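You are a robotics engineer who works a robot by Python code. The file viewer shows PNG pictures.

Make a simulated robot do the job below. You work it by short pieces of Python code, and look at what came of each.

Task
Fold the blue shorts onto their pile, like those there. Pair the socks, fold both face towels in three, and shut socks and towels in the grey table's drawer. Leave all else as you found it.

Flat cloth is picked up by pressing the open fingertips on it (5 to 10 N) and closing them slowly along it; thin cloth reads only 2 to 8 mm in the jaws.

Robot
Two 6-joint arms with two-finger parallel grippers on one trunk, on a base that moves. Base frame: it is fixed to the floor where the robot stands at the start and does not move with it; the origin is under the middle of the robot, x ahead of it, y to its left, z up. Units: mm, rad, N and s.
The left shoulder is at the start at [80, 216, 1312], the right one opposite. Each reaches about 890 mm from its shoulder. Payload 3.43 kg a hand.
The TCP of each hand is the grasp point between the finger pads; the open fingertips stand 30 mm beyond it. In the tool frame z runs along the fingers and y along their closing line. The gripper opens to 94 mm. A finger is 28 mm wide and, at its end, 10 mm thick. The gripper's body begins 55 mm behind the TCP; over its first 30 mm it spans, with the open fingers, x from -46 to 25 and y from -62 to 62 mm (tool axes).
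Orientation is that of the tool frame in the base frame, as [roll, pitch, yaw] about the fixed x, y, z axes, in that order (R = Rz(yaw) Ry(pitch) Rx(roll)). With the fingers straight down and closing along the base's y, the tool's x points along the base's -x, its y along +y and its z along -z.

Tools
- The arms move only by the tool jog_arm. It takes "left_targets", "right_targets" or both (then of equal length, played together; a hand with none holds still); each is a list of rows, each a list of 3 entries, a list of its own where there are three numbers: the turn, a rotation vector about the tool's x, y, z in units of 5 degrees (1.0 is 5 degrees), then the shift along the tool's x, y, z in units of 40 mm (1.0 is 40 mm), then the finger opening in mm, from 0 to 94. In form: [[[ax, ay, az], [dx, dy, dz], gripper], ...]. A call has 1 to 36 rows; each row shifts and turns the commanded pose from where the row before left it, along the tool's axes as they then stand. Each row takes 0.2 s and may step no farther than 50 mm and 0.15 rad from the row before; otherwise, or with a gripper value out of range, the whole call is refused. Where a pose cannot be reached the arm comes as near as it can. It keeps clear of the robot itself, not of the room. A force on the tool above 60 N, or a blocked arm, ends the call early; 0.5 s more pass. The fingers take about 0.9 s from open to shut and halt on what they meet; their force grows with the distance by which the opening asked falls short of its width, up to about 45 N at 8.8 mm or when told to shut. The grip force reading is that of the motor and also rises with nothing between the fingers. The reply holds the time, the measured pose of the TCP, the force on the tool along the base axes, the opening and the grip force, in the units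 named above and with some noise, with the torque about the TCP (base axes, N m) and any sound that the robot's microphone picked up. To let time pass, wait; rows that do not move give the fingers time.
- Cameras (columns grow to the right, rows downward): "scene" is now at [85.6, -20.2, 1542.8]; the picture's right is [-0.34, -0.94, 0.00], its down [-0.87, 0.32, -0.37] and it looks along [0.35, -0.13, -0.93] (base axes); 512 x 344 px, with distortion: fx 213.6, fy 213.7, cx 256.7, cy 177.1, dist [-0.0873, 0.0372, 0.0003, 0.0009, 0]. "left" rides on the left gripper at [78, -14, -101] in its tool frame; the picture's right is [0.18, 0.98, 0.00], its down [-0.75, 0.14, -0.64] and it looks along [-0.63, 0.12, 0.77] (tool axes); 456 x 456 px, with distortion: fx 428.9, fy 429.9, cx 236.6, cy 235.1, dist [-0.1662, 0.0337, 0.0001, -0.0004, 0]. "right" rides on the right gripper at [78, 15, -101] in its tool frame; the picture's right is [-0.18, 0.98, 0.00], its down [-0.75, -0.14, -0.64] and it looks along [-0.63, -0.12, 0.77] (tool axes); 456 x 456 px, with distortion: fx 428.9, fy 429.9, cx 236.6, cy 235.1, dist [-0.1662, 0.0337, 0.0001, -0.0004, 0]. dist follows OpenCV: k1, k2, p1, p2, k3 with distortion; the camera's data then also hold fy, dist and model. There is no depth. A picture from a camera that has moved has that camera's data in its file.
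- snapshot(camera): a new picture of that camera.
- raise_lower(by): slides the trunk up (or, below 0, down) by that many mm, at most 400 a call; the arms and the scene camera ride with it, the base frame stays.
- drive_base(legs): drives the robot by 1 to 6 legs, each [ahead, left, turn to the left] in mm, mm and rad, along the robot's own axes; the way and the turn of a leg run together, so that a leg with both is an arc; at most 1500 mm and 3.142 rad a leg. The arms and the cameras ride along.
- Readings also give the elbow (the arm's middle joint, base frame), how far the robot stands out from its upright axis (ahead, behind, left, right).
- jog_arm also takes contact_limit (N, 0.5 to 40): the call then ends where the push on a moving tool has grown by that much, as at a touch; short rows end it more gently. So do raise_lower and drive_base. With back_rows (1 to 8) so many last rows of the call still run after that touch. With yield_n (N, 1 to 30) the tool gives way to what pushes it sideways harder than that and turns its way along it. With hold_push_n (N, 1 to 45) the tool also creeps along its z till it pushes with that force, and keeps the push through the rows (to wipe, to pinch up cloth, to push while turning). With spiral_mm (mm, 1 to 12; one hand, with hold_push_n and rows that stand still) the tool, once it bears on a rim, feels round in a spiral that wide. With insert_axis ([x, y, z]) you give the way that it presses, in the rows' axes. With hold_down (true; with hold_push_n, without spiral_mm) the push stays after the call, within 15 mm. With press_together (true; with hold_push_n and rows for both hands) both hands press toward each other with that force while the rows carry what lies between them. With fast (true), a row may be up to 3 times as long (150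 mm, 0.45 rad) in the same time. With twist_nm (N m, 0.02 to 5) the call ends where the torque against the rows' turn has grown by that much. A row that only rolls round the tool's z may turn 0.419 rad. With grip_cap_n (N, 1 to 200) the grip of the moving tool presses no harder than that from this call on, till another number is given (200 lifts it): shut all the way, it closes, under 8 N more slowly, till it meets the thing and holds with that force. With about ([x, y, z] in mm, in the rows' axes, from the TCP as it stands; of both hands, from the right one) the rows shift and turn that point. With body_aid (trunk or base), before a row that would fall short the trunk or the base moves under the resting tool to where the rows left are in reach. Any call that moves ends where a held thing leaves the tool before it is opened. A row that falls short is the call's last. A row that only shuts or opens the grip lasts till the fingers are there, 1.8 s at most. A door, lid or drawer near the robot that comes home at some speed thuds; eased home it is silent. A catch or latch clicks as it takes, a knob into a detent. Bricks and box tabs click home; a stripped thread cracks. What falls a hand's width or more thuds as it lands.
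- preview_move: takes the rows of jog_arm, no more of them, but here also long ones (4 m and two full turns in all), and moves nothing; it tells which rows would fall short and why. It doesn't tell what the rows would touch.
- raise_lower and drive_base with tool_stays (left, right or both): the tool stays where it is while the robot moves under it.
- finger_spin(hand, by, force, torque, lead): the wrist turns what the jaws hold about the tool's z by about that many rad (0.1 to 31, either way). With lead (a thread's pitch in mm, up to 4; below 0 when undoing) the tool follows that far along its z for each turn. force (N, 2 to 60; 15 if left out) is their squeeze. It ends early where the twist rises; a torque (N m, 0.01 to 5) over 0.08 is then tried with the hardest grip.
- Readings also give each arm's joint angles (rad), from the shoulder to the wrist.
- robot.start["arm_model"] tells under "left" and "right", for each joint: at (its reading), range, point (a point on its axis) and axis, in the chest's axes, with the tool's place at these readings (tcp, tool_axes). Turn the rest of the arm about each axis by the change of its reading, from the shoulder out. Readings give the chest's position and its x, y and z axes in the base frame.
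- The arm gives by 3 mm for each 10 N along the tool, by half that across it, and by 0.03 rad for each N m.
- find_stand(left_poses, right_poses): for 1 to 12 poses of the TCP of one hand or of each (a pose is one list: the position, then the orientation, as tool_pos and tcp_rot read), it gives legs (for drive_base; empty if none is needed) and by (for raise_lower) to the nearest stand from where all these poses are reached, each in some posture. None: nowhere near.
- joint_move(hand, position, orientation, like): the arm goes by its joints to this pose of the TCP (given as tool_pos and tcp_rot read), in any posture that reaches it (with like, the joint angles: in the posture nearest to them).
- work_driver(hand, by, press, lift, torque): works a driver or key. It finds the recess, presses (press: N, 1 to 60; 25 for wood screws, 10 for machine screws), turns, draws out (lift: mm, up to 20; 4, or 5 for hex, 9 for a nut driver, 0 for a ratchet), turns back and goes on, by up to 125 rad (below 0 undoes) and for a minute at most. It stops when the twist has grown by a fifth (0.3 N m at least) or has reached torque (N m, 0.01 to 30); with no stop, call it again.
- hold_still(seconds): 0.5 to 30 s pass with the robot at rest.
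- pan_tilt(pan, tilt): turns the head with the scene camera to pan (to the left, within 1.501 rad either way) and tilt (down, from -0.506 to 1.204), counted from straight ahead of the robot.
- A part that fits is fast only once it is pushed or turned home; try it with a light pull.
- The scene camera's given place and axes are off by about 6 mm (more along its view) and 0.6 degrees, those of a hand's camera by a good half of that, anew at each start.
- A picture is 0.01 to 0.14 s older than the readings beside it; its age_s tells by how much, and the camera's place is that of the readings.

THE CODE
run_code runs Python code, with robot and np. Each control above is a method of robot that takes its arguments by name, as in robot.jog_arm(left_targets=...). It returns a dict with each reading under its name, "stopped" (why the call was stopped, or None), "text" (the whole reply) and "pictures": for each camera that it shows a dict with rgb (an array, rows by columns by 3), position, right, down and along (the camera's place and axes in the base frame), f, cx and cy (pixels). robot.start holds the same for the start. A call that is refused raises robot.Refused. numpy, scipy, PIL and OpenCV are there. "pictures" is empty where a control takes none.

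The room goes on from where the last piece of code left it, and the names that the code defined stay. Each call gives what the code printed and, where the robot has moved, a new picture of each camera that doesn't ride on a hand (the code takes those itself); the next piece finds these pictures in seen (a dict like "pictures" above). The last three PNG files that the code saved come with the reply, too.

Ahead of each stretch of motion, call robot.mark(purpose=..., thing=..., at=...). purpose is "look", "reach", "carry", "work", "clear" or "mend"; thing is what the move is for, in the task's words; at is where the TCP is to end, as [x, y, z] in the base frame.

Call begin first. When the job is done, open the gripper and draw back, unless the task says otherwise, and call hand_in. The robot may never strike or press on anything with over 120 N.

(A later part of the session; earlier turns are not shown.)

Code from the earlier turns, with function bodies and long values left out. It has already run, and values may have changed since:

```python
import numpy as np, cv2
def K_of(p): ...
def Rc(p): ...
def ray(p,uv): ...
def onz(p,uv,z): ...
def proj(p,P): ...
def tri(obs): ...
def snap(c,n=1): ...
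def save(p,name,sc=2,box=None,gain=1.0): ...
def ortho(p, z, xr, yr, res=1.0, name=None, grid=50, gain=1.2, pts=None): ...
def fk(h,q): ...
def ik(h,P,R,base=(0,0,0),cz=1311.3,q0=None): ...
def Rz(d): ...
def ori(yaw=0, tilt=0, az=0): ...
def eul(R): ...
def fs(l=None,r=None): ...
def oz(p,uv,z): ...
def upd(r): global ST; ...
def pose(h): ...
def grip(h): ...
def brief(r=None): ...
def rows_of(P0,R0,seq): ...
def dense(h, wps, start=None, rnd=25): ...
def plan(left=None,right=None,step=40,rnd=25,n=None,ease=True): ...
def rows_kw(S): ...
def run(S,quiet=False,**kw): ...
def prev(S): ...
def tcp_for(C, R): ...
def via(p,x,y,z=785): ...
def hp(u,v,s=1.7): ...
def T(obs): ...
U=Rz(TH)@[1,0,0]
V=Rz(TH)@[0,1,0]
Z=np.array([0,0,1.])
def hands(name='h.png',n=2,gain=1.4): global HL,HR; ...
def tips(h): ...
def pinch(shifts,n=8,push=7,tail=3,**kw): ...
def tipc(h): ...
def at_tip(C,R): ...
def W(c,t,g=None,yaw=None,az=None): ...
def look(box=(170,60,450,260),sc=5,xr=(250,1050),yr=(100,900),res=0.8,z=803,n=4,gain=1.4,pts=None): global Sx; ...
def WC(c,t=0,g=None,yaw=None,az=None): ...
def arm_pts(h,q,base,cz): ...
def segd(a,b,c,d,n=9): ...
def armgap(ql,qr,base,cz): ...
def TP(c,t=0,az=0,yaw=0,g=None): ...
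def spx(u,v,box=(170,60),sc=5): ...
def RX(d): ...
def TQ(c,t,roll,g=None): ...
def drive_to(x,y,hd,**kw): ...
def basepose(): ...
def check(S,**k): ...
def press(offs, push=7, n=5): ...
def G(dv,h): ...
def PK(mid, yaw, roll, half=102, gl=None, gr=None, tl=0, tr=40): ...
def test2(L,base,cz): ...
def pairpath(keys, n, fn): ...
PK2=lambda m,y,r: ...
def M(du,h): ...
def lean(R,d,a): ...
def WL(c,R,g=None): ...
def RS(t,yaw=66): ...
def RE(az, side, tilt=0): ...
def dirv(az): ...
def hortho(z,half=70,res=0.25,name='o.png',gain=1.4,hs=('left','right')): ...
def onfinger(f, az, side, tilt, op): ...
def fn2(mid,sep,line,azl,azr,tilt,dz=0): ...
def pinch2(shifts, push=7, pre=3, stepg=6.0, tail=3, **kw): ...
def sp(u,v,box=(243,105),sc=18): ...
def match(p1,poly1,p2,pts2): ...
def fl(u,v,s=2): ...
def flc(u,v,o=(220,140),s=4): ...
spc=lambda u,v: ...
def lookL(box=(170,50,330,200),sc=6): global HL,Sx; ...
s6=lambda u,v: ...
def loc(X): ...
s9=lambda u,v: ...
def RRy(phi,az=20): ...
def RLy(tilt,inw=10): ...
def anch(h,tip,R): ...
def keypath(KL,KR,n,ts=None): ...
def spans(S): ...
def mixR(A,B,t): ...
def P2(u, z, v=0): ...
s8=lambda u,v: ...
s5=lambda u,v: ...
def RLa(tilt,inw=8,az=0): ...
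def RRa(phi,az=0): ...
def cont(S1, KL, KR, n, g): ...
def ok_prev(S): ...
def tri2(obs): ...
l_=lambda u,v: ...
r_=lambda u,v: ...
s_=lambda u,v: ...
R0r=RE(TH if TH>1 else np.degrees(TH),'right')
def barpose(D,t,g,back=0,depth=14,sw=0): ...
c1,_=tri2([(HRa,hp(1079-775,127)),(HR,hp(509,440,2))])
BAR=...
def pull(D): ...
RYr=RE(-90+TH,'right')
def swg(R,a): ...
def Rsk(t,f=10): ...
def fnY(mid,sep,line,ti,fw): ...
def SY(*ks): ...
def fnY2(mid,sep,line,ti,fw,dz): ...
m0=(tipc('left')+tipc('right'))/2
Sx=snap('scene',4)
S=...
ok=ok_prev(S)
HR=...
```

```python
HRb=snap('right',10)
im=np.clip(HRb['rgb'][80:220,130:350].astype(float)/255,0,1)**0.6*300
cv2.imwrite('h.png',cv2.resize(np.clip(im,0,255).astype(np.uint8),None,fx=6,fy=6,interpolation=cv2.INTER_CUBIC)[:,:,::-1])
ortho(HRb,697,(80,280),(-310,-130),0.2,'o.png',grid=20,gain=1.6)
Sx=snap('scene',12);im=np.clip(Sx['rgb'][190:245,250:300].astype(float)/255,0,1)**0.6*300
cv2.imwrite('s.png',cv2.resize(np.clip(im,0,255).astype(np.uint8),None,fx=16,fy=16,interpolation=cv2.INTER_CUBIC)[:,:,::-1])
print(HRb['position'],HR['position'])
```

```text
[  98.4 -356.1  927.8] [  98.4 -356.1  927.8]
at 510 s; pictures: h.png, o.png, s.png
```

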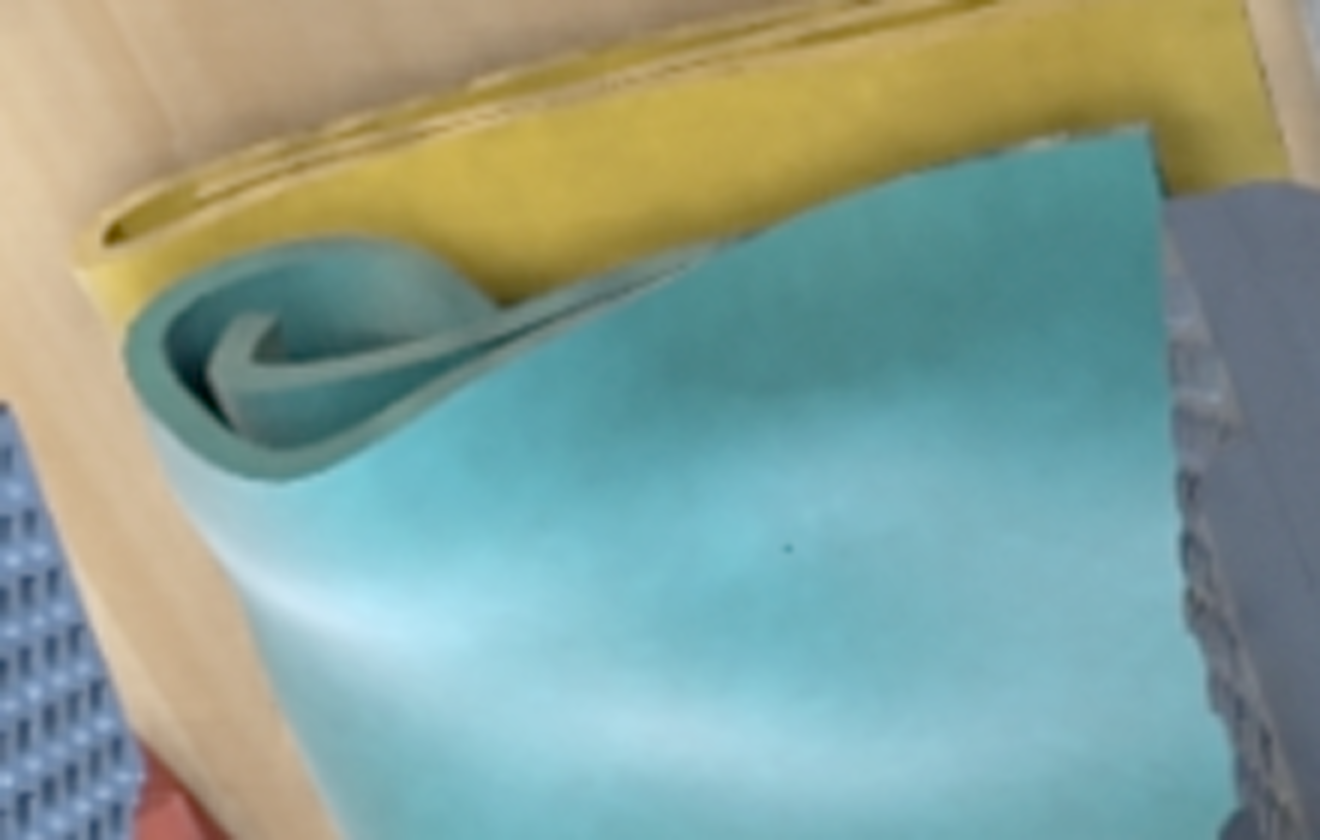

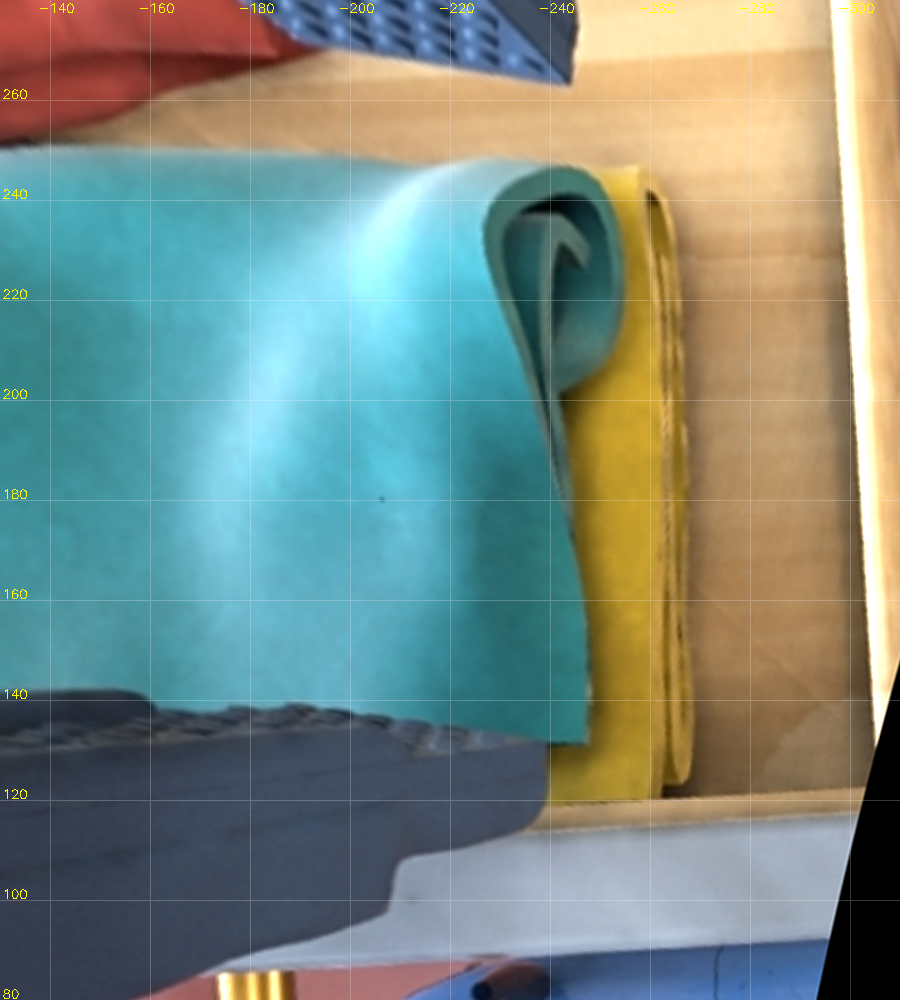

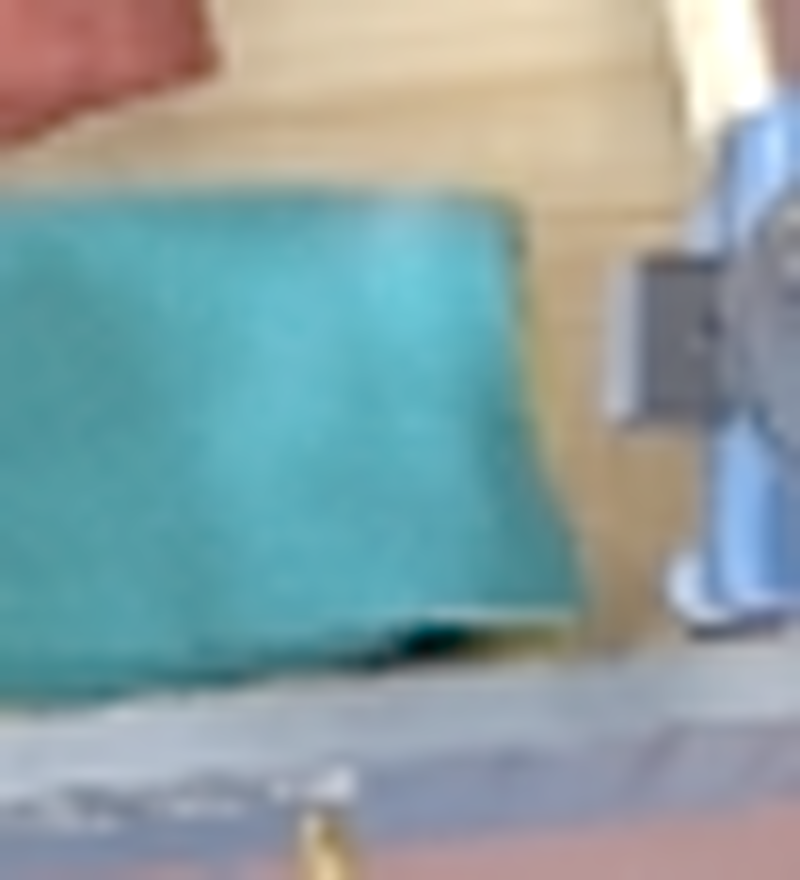

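```python
FC=np.array([385,-210,0.])
def pushpose(D,gap=0):
    f=np.clip((301-D)/230,0,1);t=20+35*f;z=735-20*f
    R=lean(R0r,U,t);return WL(FC-U*(D+gap+9*np.cos(np.radians(t)))+Z*z,R,0)
A=plan(right=[WL(np.array([85,-255,805.]),lean(RE(-2,'right'),U,15),20),WL(np.array([42,-234,785.]),lean(R0r,U,18),0),pushpose(301,22),pushpose(301,6)],n=9,rnd=20)['right']
A=[(p,R,g) for (p,R,_),g in zip(A,[50,32,14,0,0,0,0,0,0])]
Ds=301-np.cumsum([4,8,13,18,22,24,24,24,24,24,23,20,17,13,9,6]);print(Ds)
B=[pushpose(D) for D in Ds]
C=[pushpose(D) for D in np.arange(Ds[-1]-5,-12,-5)]
print([np.round(p+30*R[:,2]).tolist() for p,R,g in A])
check({'right':A+B+C});ok=ok_prev({'right':A+B+C})
```

```text
[297 289 276 258 236 212 188 164 140 116  93  73  56  43  34  28]
[[138.0, -275.0, 805.0], [117.0, -267.0, 805.0], [96.0, -259.0, 805.0], [76.0, -250.0, 800.0], [57.0, -241.0, 792.0], [46.0, -235.0, 778.0], [49.0, -232.0, 757.0], [58.0, -230.0, 738.0], [70.0, -230.0, 735.0]]
right n 32 maxerr 0.0 @ 20 low elbow [ -87. -346.  938.] maxdq 0.21 qend [-0.36 -0.14  0.    1.55 -0.57 -0.55 -0.86]
right hand would fall short: row 7 (row 7: the arm would meet the robot's body; short by 8.0 mm and 0.0 rad; another posture of the arm reaches the last pose; with body_aid the robot looks for a place from which the rows are in reach)
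at 510 s; pictures: scene
```

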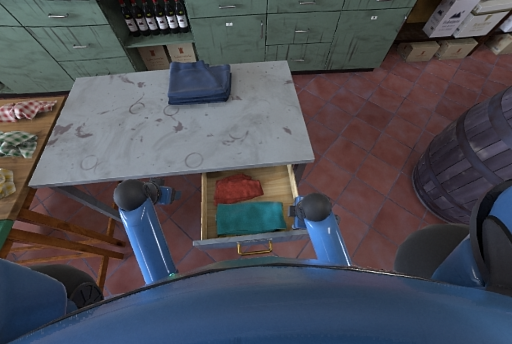

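```python
FC=np.array([385,-203,0.])
def pushpose(D,gap=0):
    f=np.clip((301-D)/240,0,1);t=13+42*f;z=738-23*f
    R=lean(R0r,U,t);return WL(FC-U*(D+gap+9*np.cos(np.radians(t)))+Z*z,R,0)
A=plan(right=[WL(np.array([85,-248,805.]),lean(RE(-2,'right'),U,12),20),WL(np.array([46,-226,787.]),lean(R0r,U,12),0),pushpose(301,22),pushpose(301,6)],n=9,rnd=20)['right']
A=[(p,R,g) for (p,R,_),g in zip(A,[50,32,14,0,0,0,0,0,0])]
B=[pushpose(D) for D in Ds]
C=[pushpose(D) for D in np.arange(Ds[-1]-5,-12,-5)]
print([np.round(p+30*R[:,2]).tolist() for p,R,g in A])
if ok_prev({'right':A+B+C}):
    robot.mark(purpose='reach',thing="grey table's drawer",at=list(map(float,A[-1][0])))
    r=run({'right':A})
    print(tipc('right'))
    HR=snap('right',3);cv2.imwrite('h.png',cv2.resize(np.clip(HR['rgb']*1.3,0,255).astype(np.uint8),None,fx=2,fy=2,interpolation=cv2.INTER_CUBIC)[:,:,::-1])
    Sx=snap('scene',4);save(Sx,'s.png',6,(170,140,340,270),gain=1.3)
```

```text
[[139.0, -274.0, 805.0], [118.0, -264.0, 805.0], [98.0, -254.0, 805.0], [78.0, -244.0, 801.0], [60.0, -234.0, 793.0], [50.0, -227.0, 779.0], [51.0, -225.0, 758.0], [59.0, -223.0, 740.0], [70.0, -223.0, 738.0]]
every row is in reach
t=512.4 stop=None base=[-165.0, -134.0, 0.067] cz=1301.7
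 left: [212.6, 158.9, 903.0] z=[ 0.41  0.03 -0.91] F=[-0.2, 0.8, -0.3] w=65.8 g=0.1 elb=[-144.0, 78.0, 941.0]
 right: [63.4, -222.7, 767.4] z=[ 0.22  0.01 -0.98] F=[-0.9, 1.2, -1.4] w=0.0 g=34.7 elb=[-182.0, -475.0, 981.0] right joints allow a turn about the tool's z of: [3.665, -2.269]
[  70.03891664 -222.28255156  738.14678611]
at 512 s; pictures: scene, h.png, s.png
```

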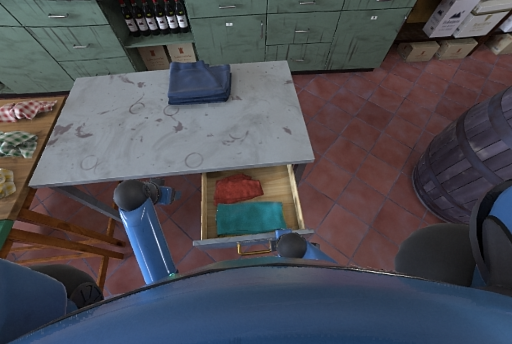

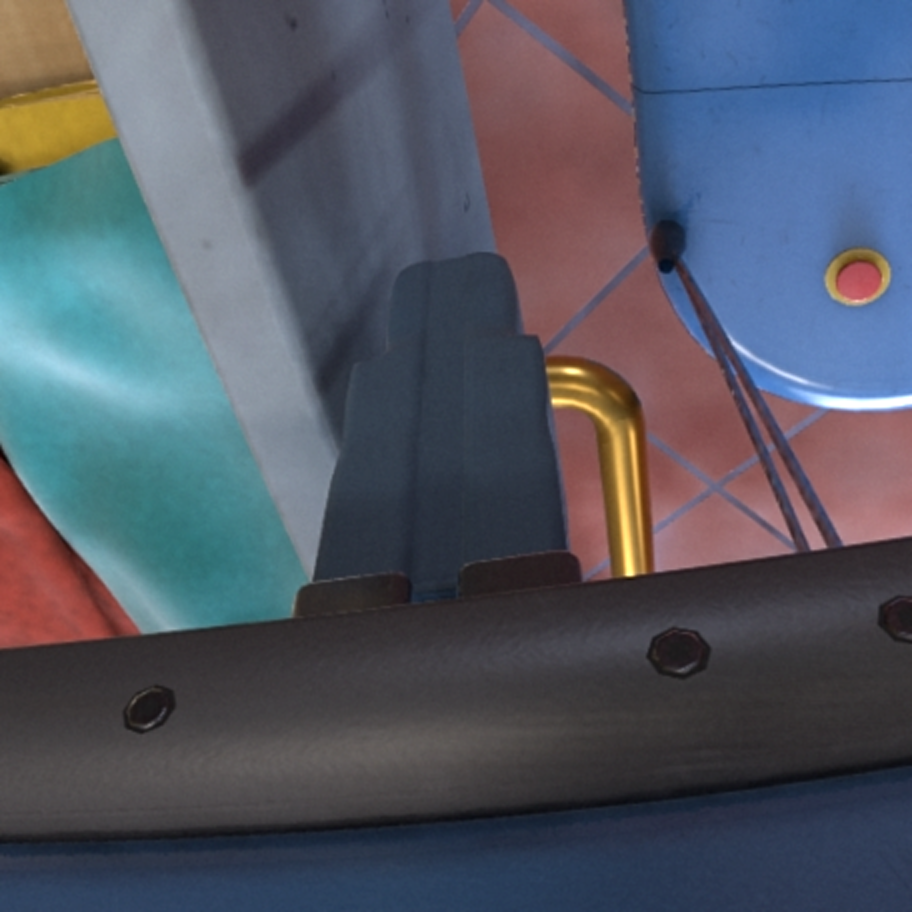

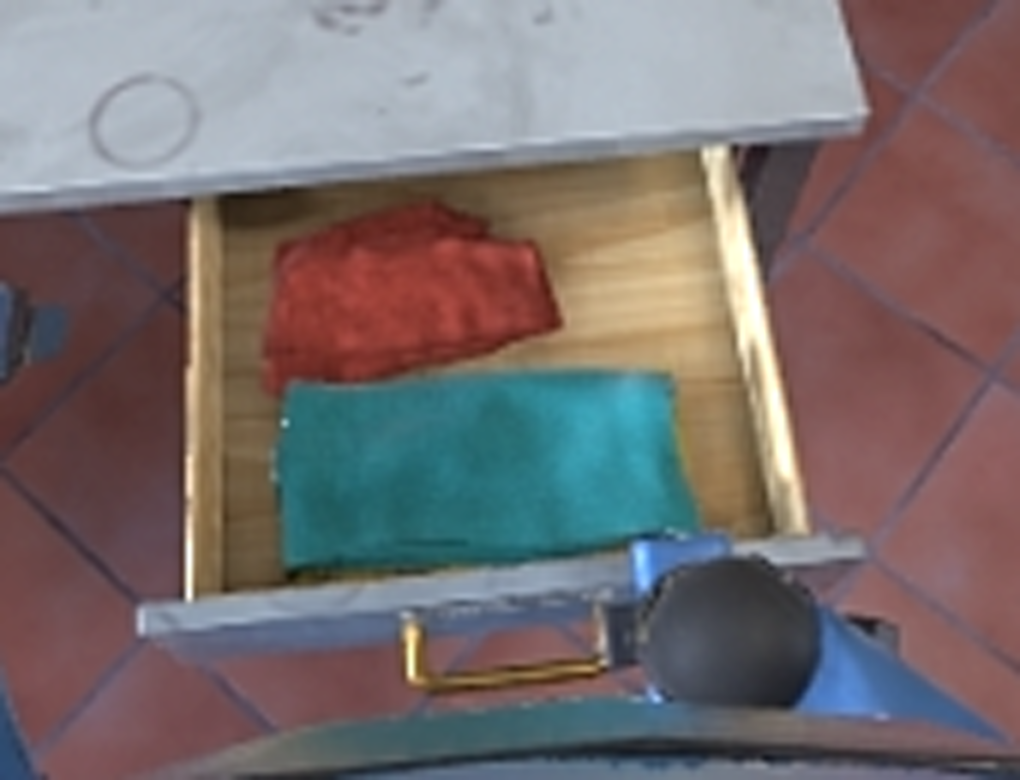

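```python
robot.mark(purpose='work',thing="grey table's drawer",at=list(map(float,pushpose(0)[0])))
r=run({'right':B})
Sx=snap('scene',2);save(Sx,'s0.png',6,(200,130,340,220),gain=1.3)
if not r['stopped']:
    r=run({'right':C},contact_limit=14)
print(tipc('right'))
HR=snap('right',3);cv2.imwrite('h.png',cv2.resize(np.clip(HR['rgb']*1.3,0,255).astype(np.uint8),None,fx=2,fy=2,interpolation=cv2.INTER_CUBIC)[:,:,::-1])
Sx=snap('scene',4);save(Sx,'s.png',6,(170,130,340,240),gain=1.3)
```

```text
t=516.1 stop=None base=[-165.0, -134.0, 0.067] cz=1301.7
 left: [211.9, 159.2, 903.3] z=[ 0.41  0.03 -0.91] F=[-0.9, 0.8, -0.3] w=65.8 g=0.0 elb=[-144.0, 78.0, 941.0]
 right: [326.1, -206.6, 734.6] z=[ 0.82  0.05 -0.57] F=[-5.6, 3.1, 3.9] w=0.0 g=34.8 elb=[-113.0, -361.0, 940.0] right joints allow a turn about the tool's z of: [3.665, -2.269]
t=518.4 stop=stopped in row 7 (right hand): the force on the tool changed by as much as was asked; the commanded pose now lies on the row's line, as far along as the tool got base=[-164.8, -134.0, 0.067] cz=1301.7
 left: [211.8, 158.9, 903.2] z=[ 0.41  0.03 -0.91] F=[-0.9, 1.6, -1.0] w=65.8 g=0.1 elb=[-144.0, 78.0, 941.0]
 right: [356.4, -205.1, 730.1] z=[ 0.82  0.05 -0.57] F=[-3.7, 1.1, 2.4] w=0.0 g=35.0 elb=[-88.0, -347.0, 938.0] right joints allow a turn about the tool's z of: [3.84, -2.094] heard: click stopped in row 7 (right hand): the force on the tool changed by as much as was asked; the commanded pose now lies on the row's line, as far along as the tool got
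[ 380.95462466 -203.55602975  712.93356287]
at 518 s; pictures: scene, s0.png, h.png, s.png
```

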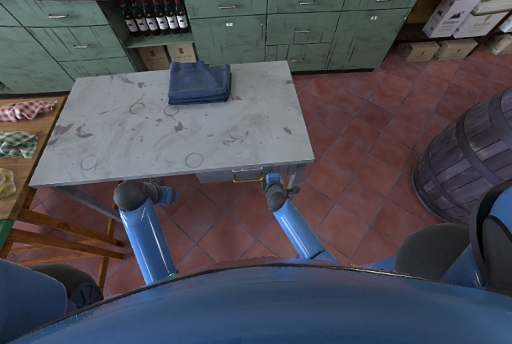

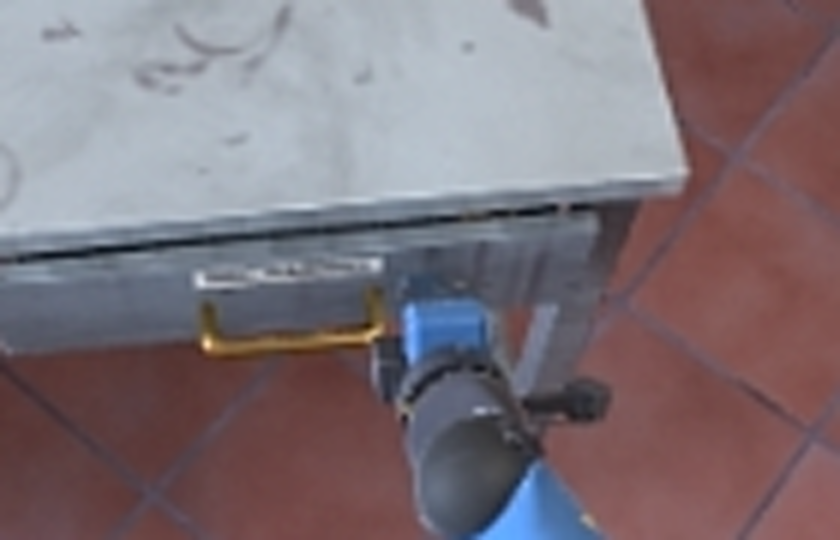

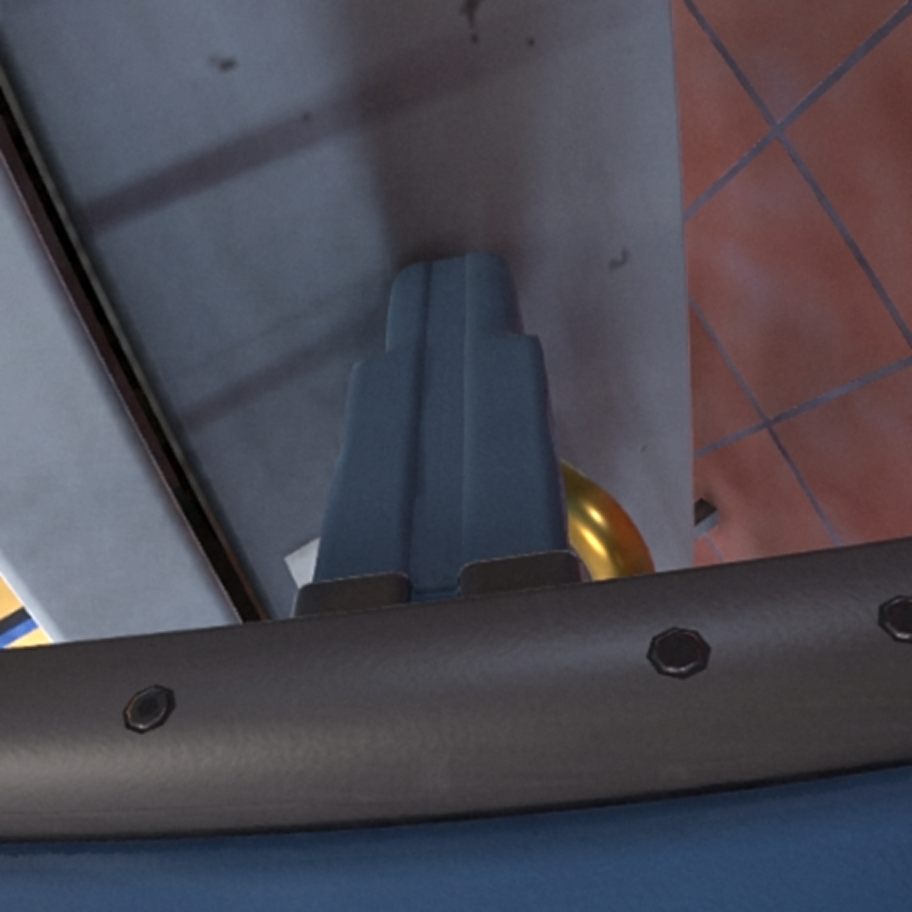

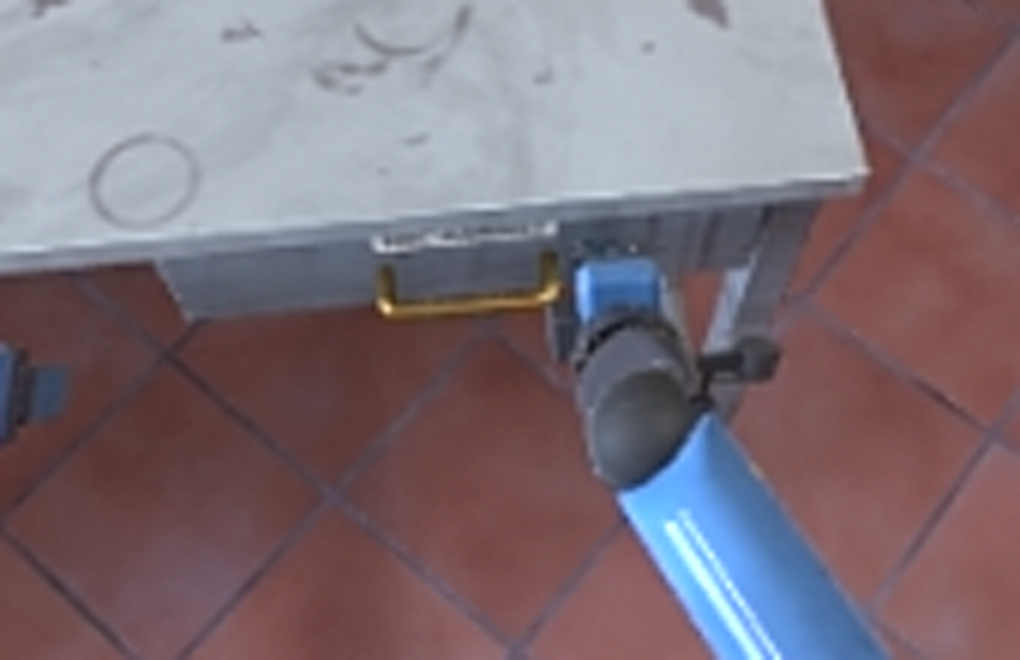

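```python
P,R=pose('right')
S=plan(right=[(P-R[:,2]*60,R,0),WL(np.array([225,-300,850.]),lean(RE(-10,'right'),U,26),66)],step=32,rnd=40)
S['right']=[(p,R_,(0 if i<2 else min(66,22*(i-1)))) for i,(p,R_,g) in enumerate(S['right'])]
if ok_prev(S):
    robot.mark(purpose='clear',thing="grey table's drawer",at=list(map(float,S['right'][-1][0])))
    run(S)
hands(gain=1.3)
Sx=snap('scene',8);save(Sx,'s.png',4,(20,40,340,230),gain=1.15)
ortho(Sx,708,(260,420),(-360,160),0.5,'o.png',gain=1.3,pts=[BAR+V*55,BAR-V*55])
```

```text
every row is in reach
t=520.5 stop=None base=[-165.0, -134.0, 0.067] cz=1301.7
 left: [212.5, 158.9, 902.7] z=[ 0.41  0.03 -0.91] F=[-1.6, 0.7, 0.4] w=65.8 g=0.0 elb=[-144.0, 78.0, 941.0]
 right: [213.5, -300.3, 878.7] z=[ 0.44  0.03 -0.9 ] F=[0.7, 1.4, 1.2] w=65.8 g=0.0 elb=[-172.0, -356.0, 952.0] right joints allow a turn about the tool's z of: [4.189, -1.745]
at 521 s; pictures: scene, h.png, s.png, o.png
```

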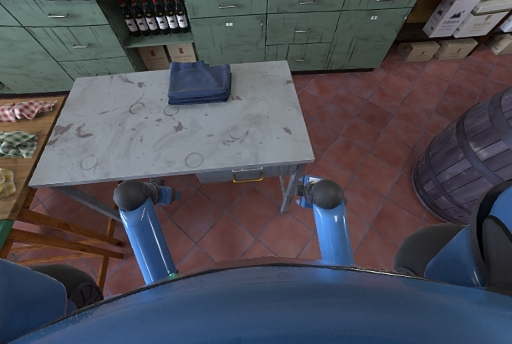

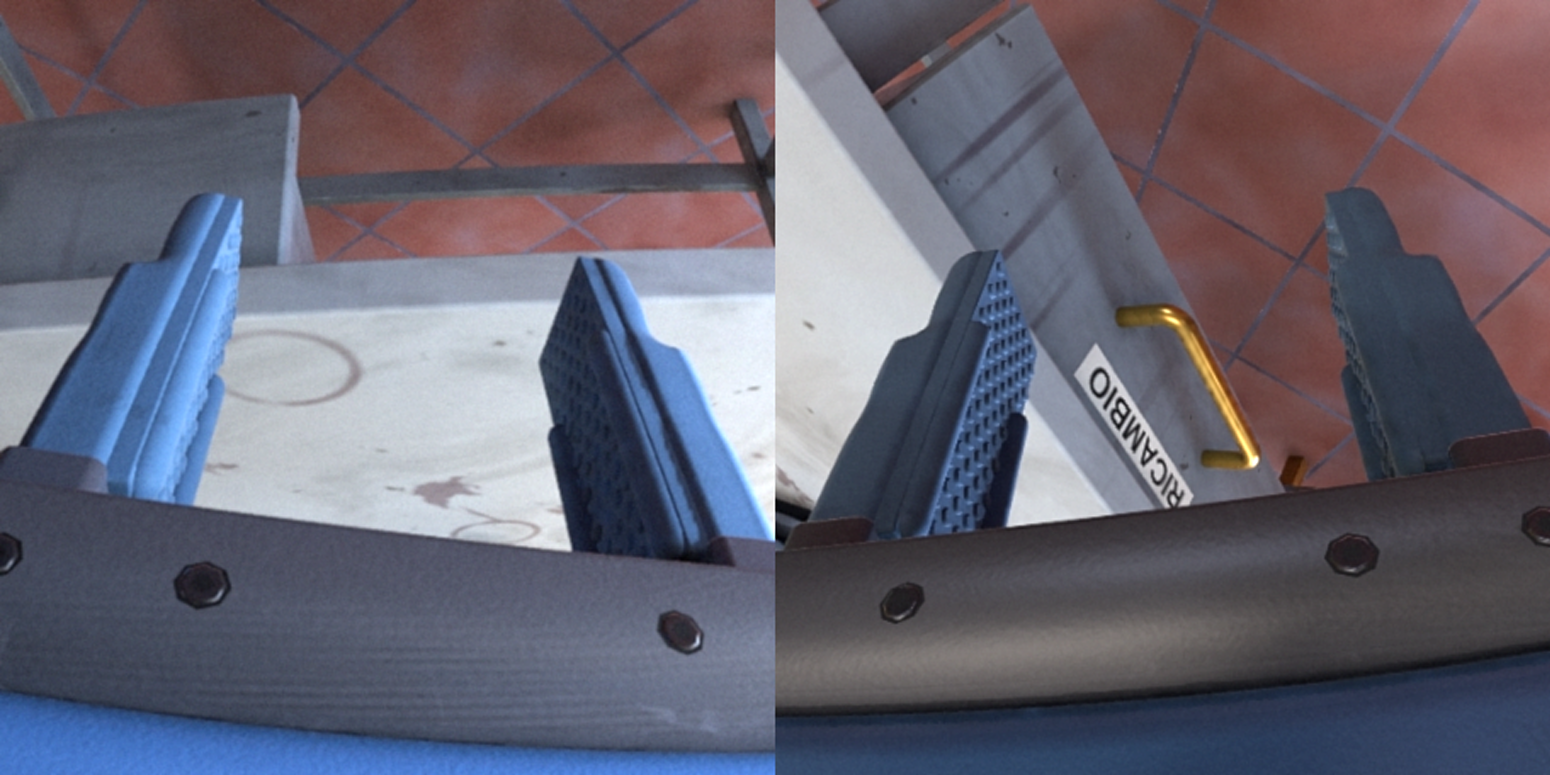

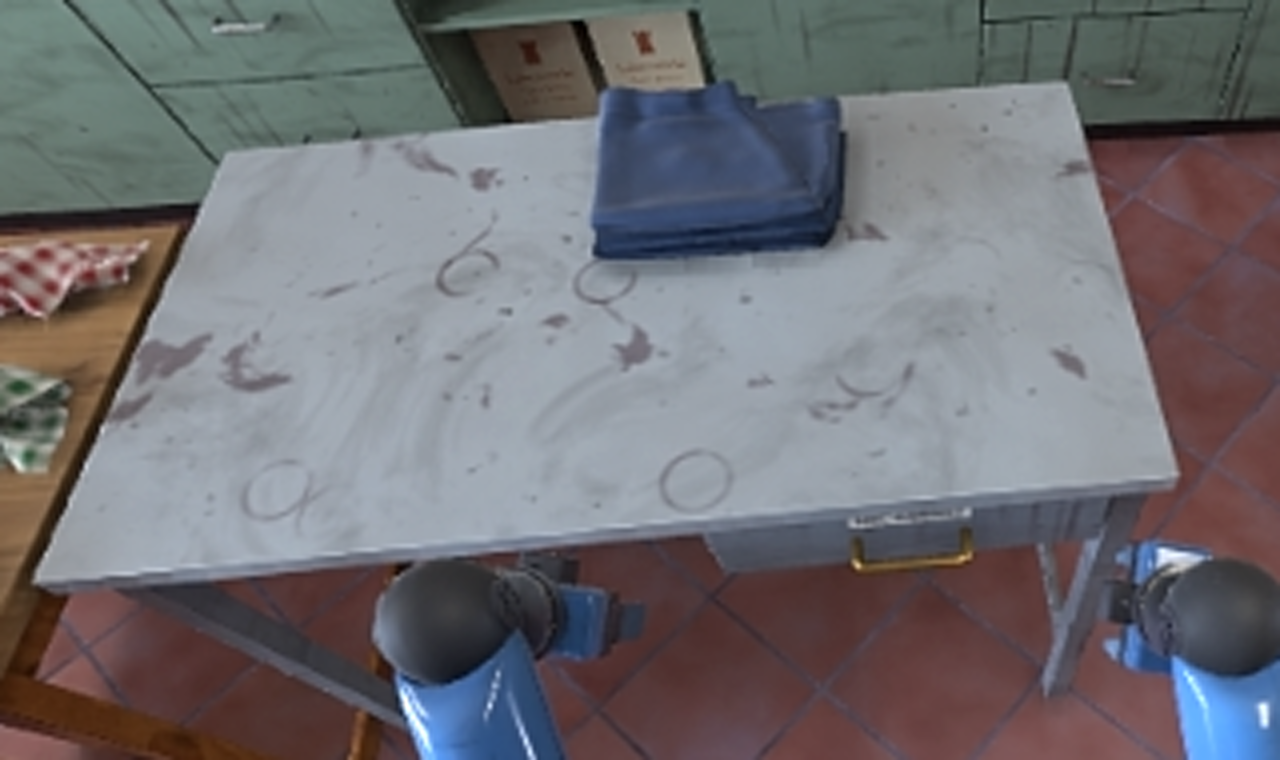

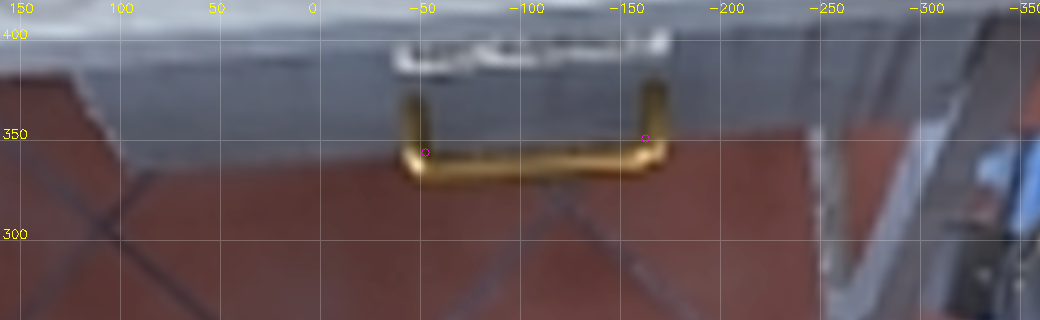

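```python
print(onz(HR,[hp(1249-775,458),hp(1215-775,380)],707.3), 'before: corner',c1)
print(grip('left'),grip('right'))
```

```text
[[ 345.78736446  -56.16741104  707.3       ]
 [ 344.67077485 -123.72031822  707.3       ]] before: corner [345.7 -53.5 707.3]
65.8 65.8
at 521 s; pictures: none, as the robot has not moved
```

Request:
hand_in()

```text
Handed in.
```

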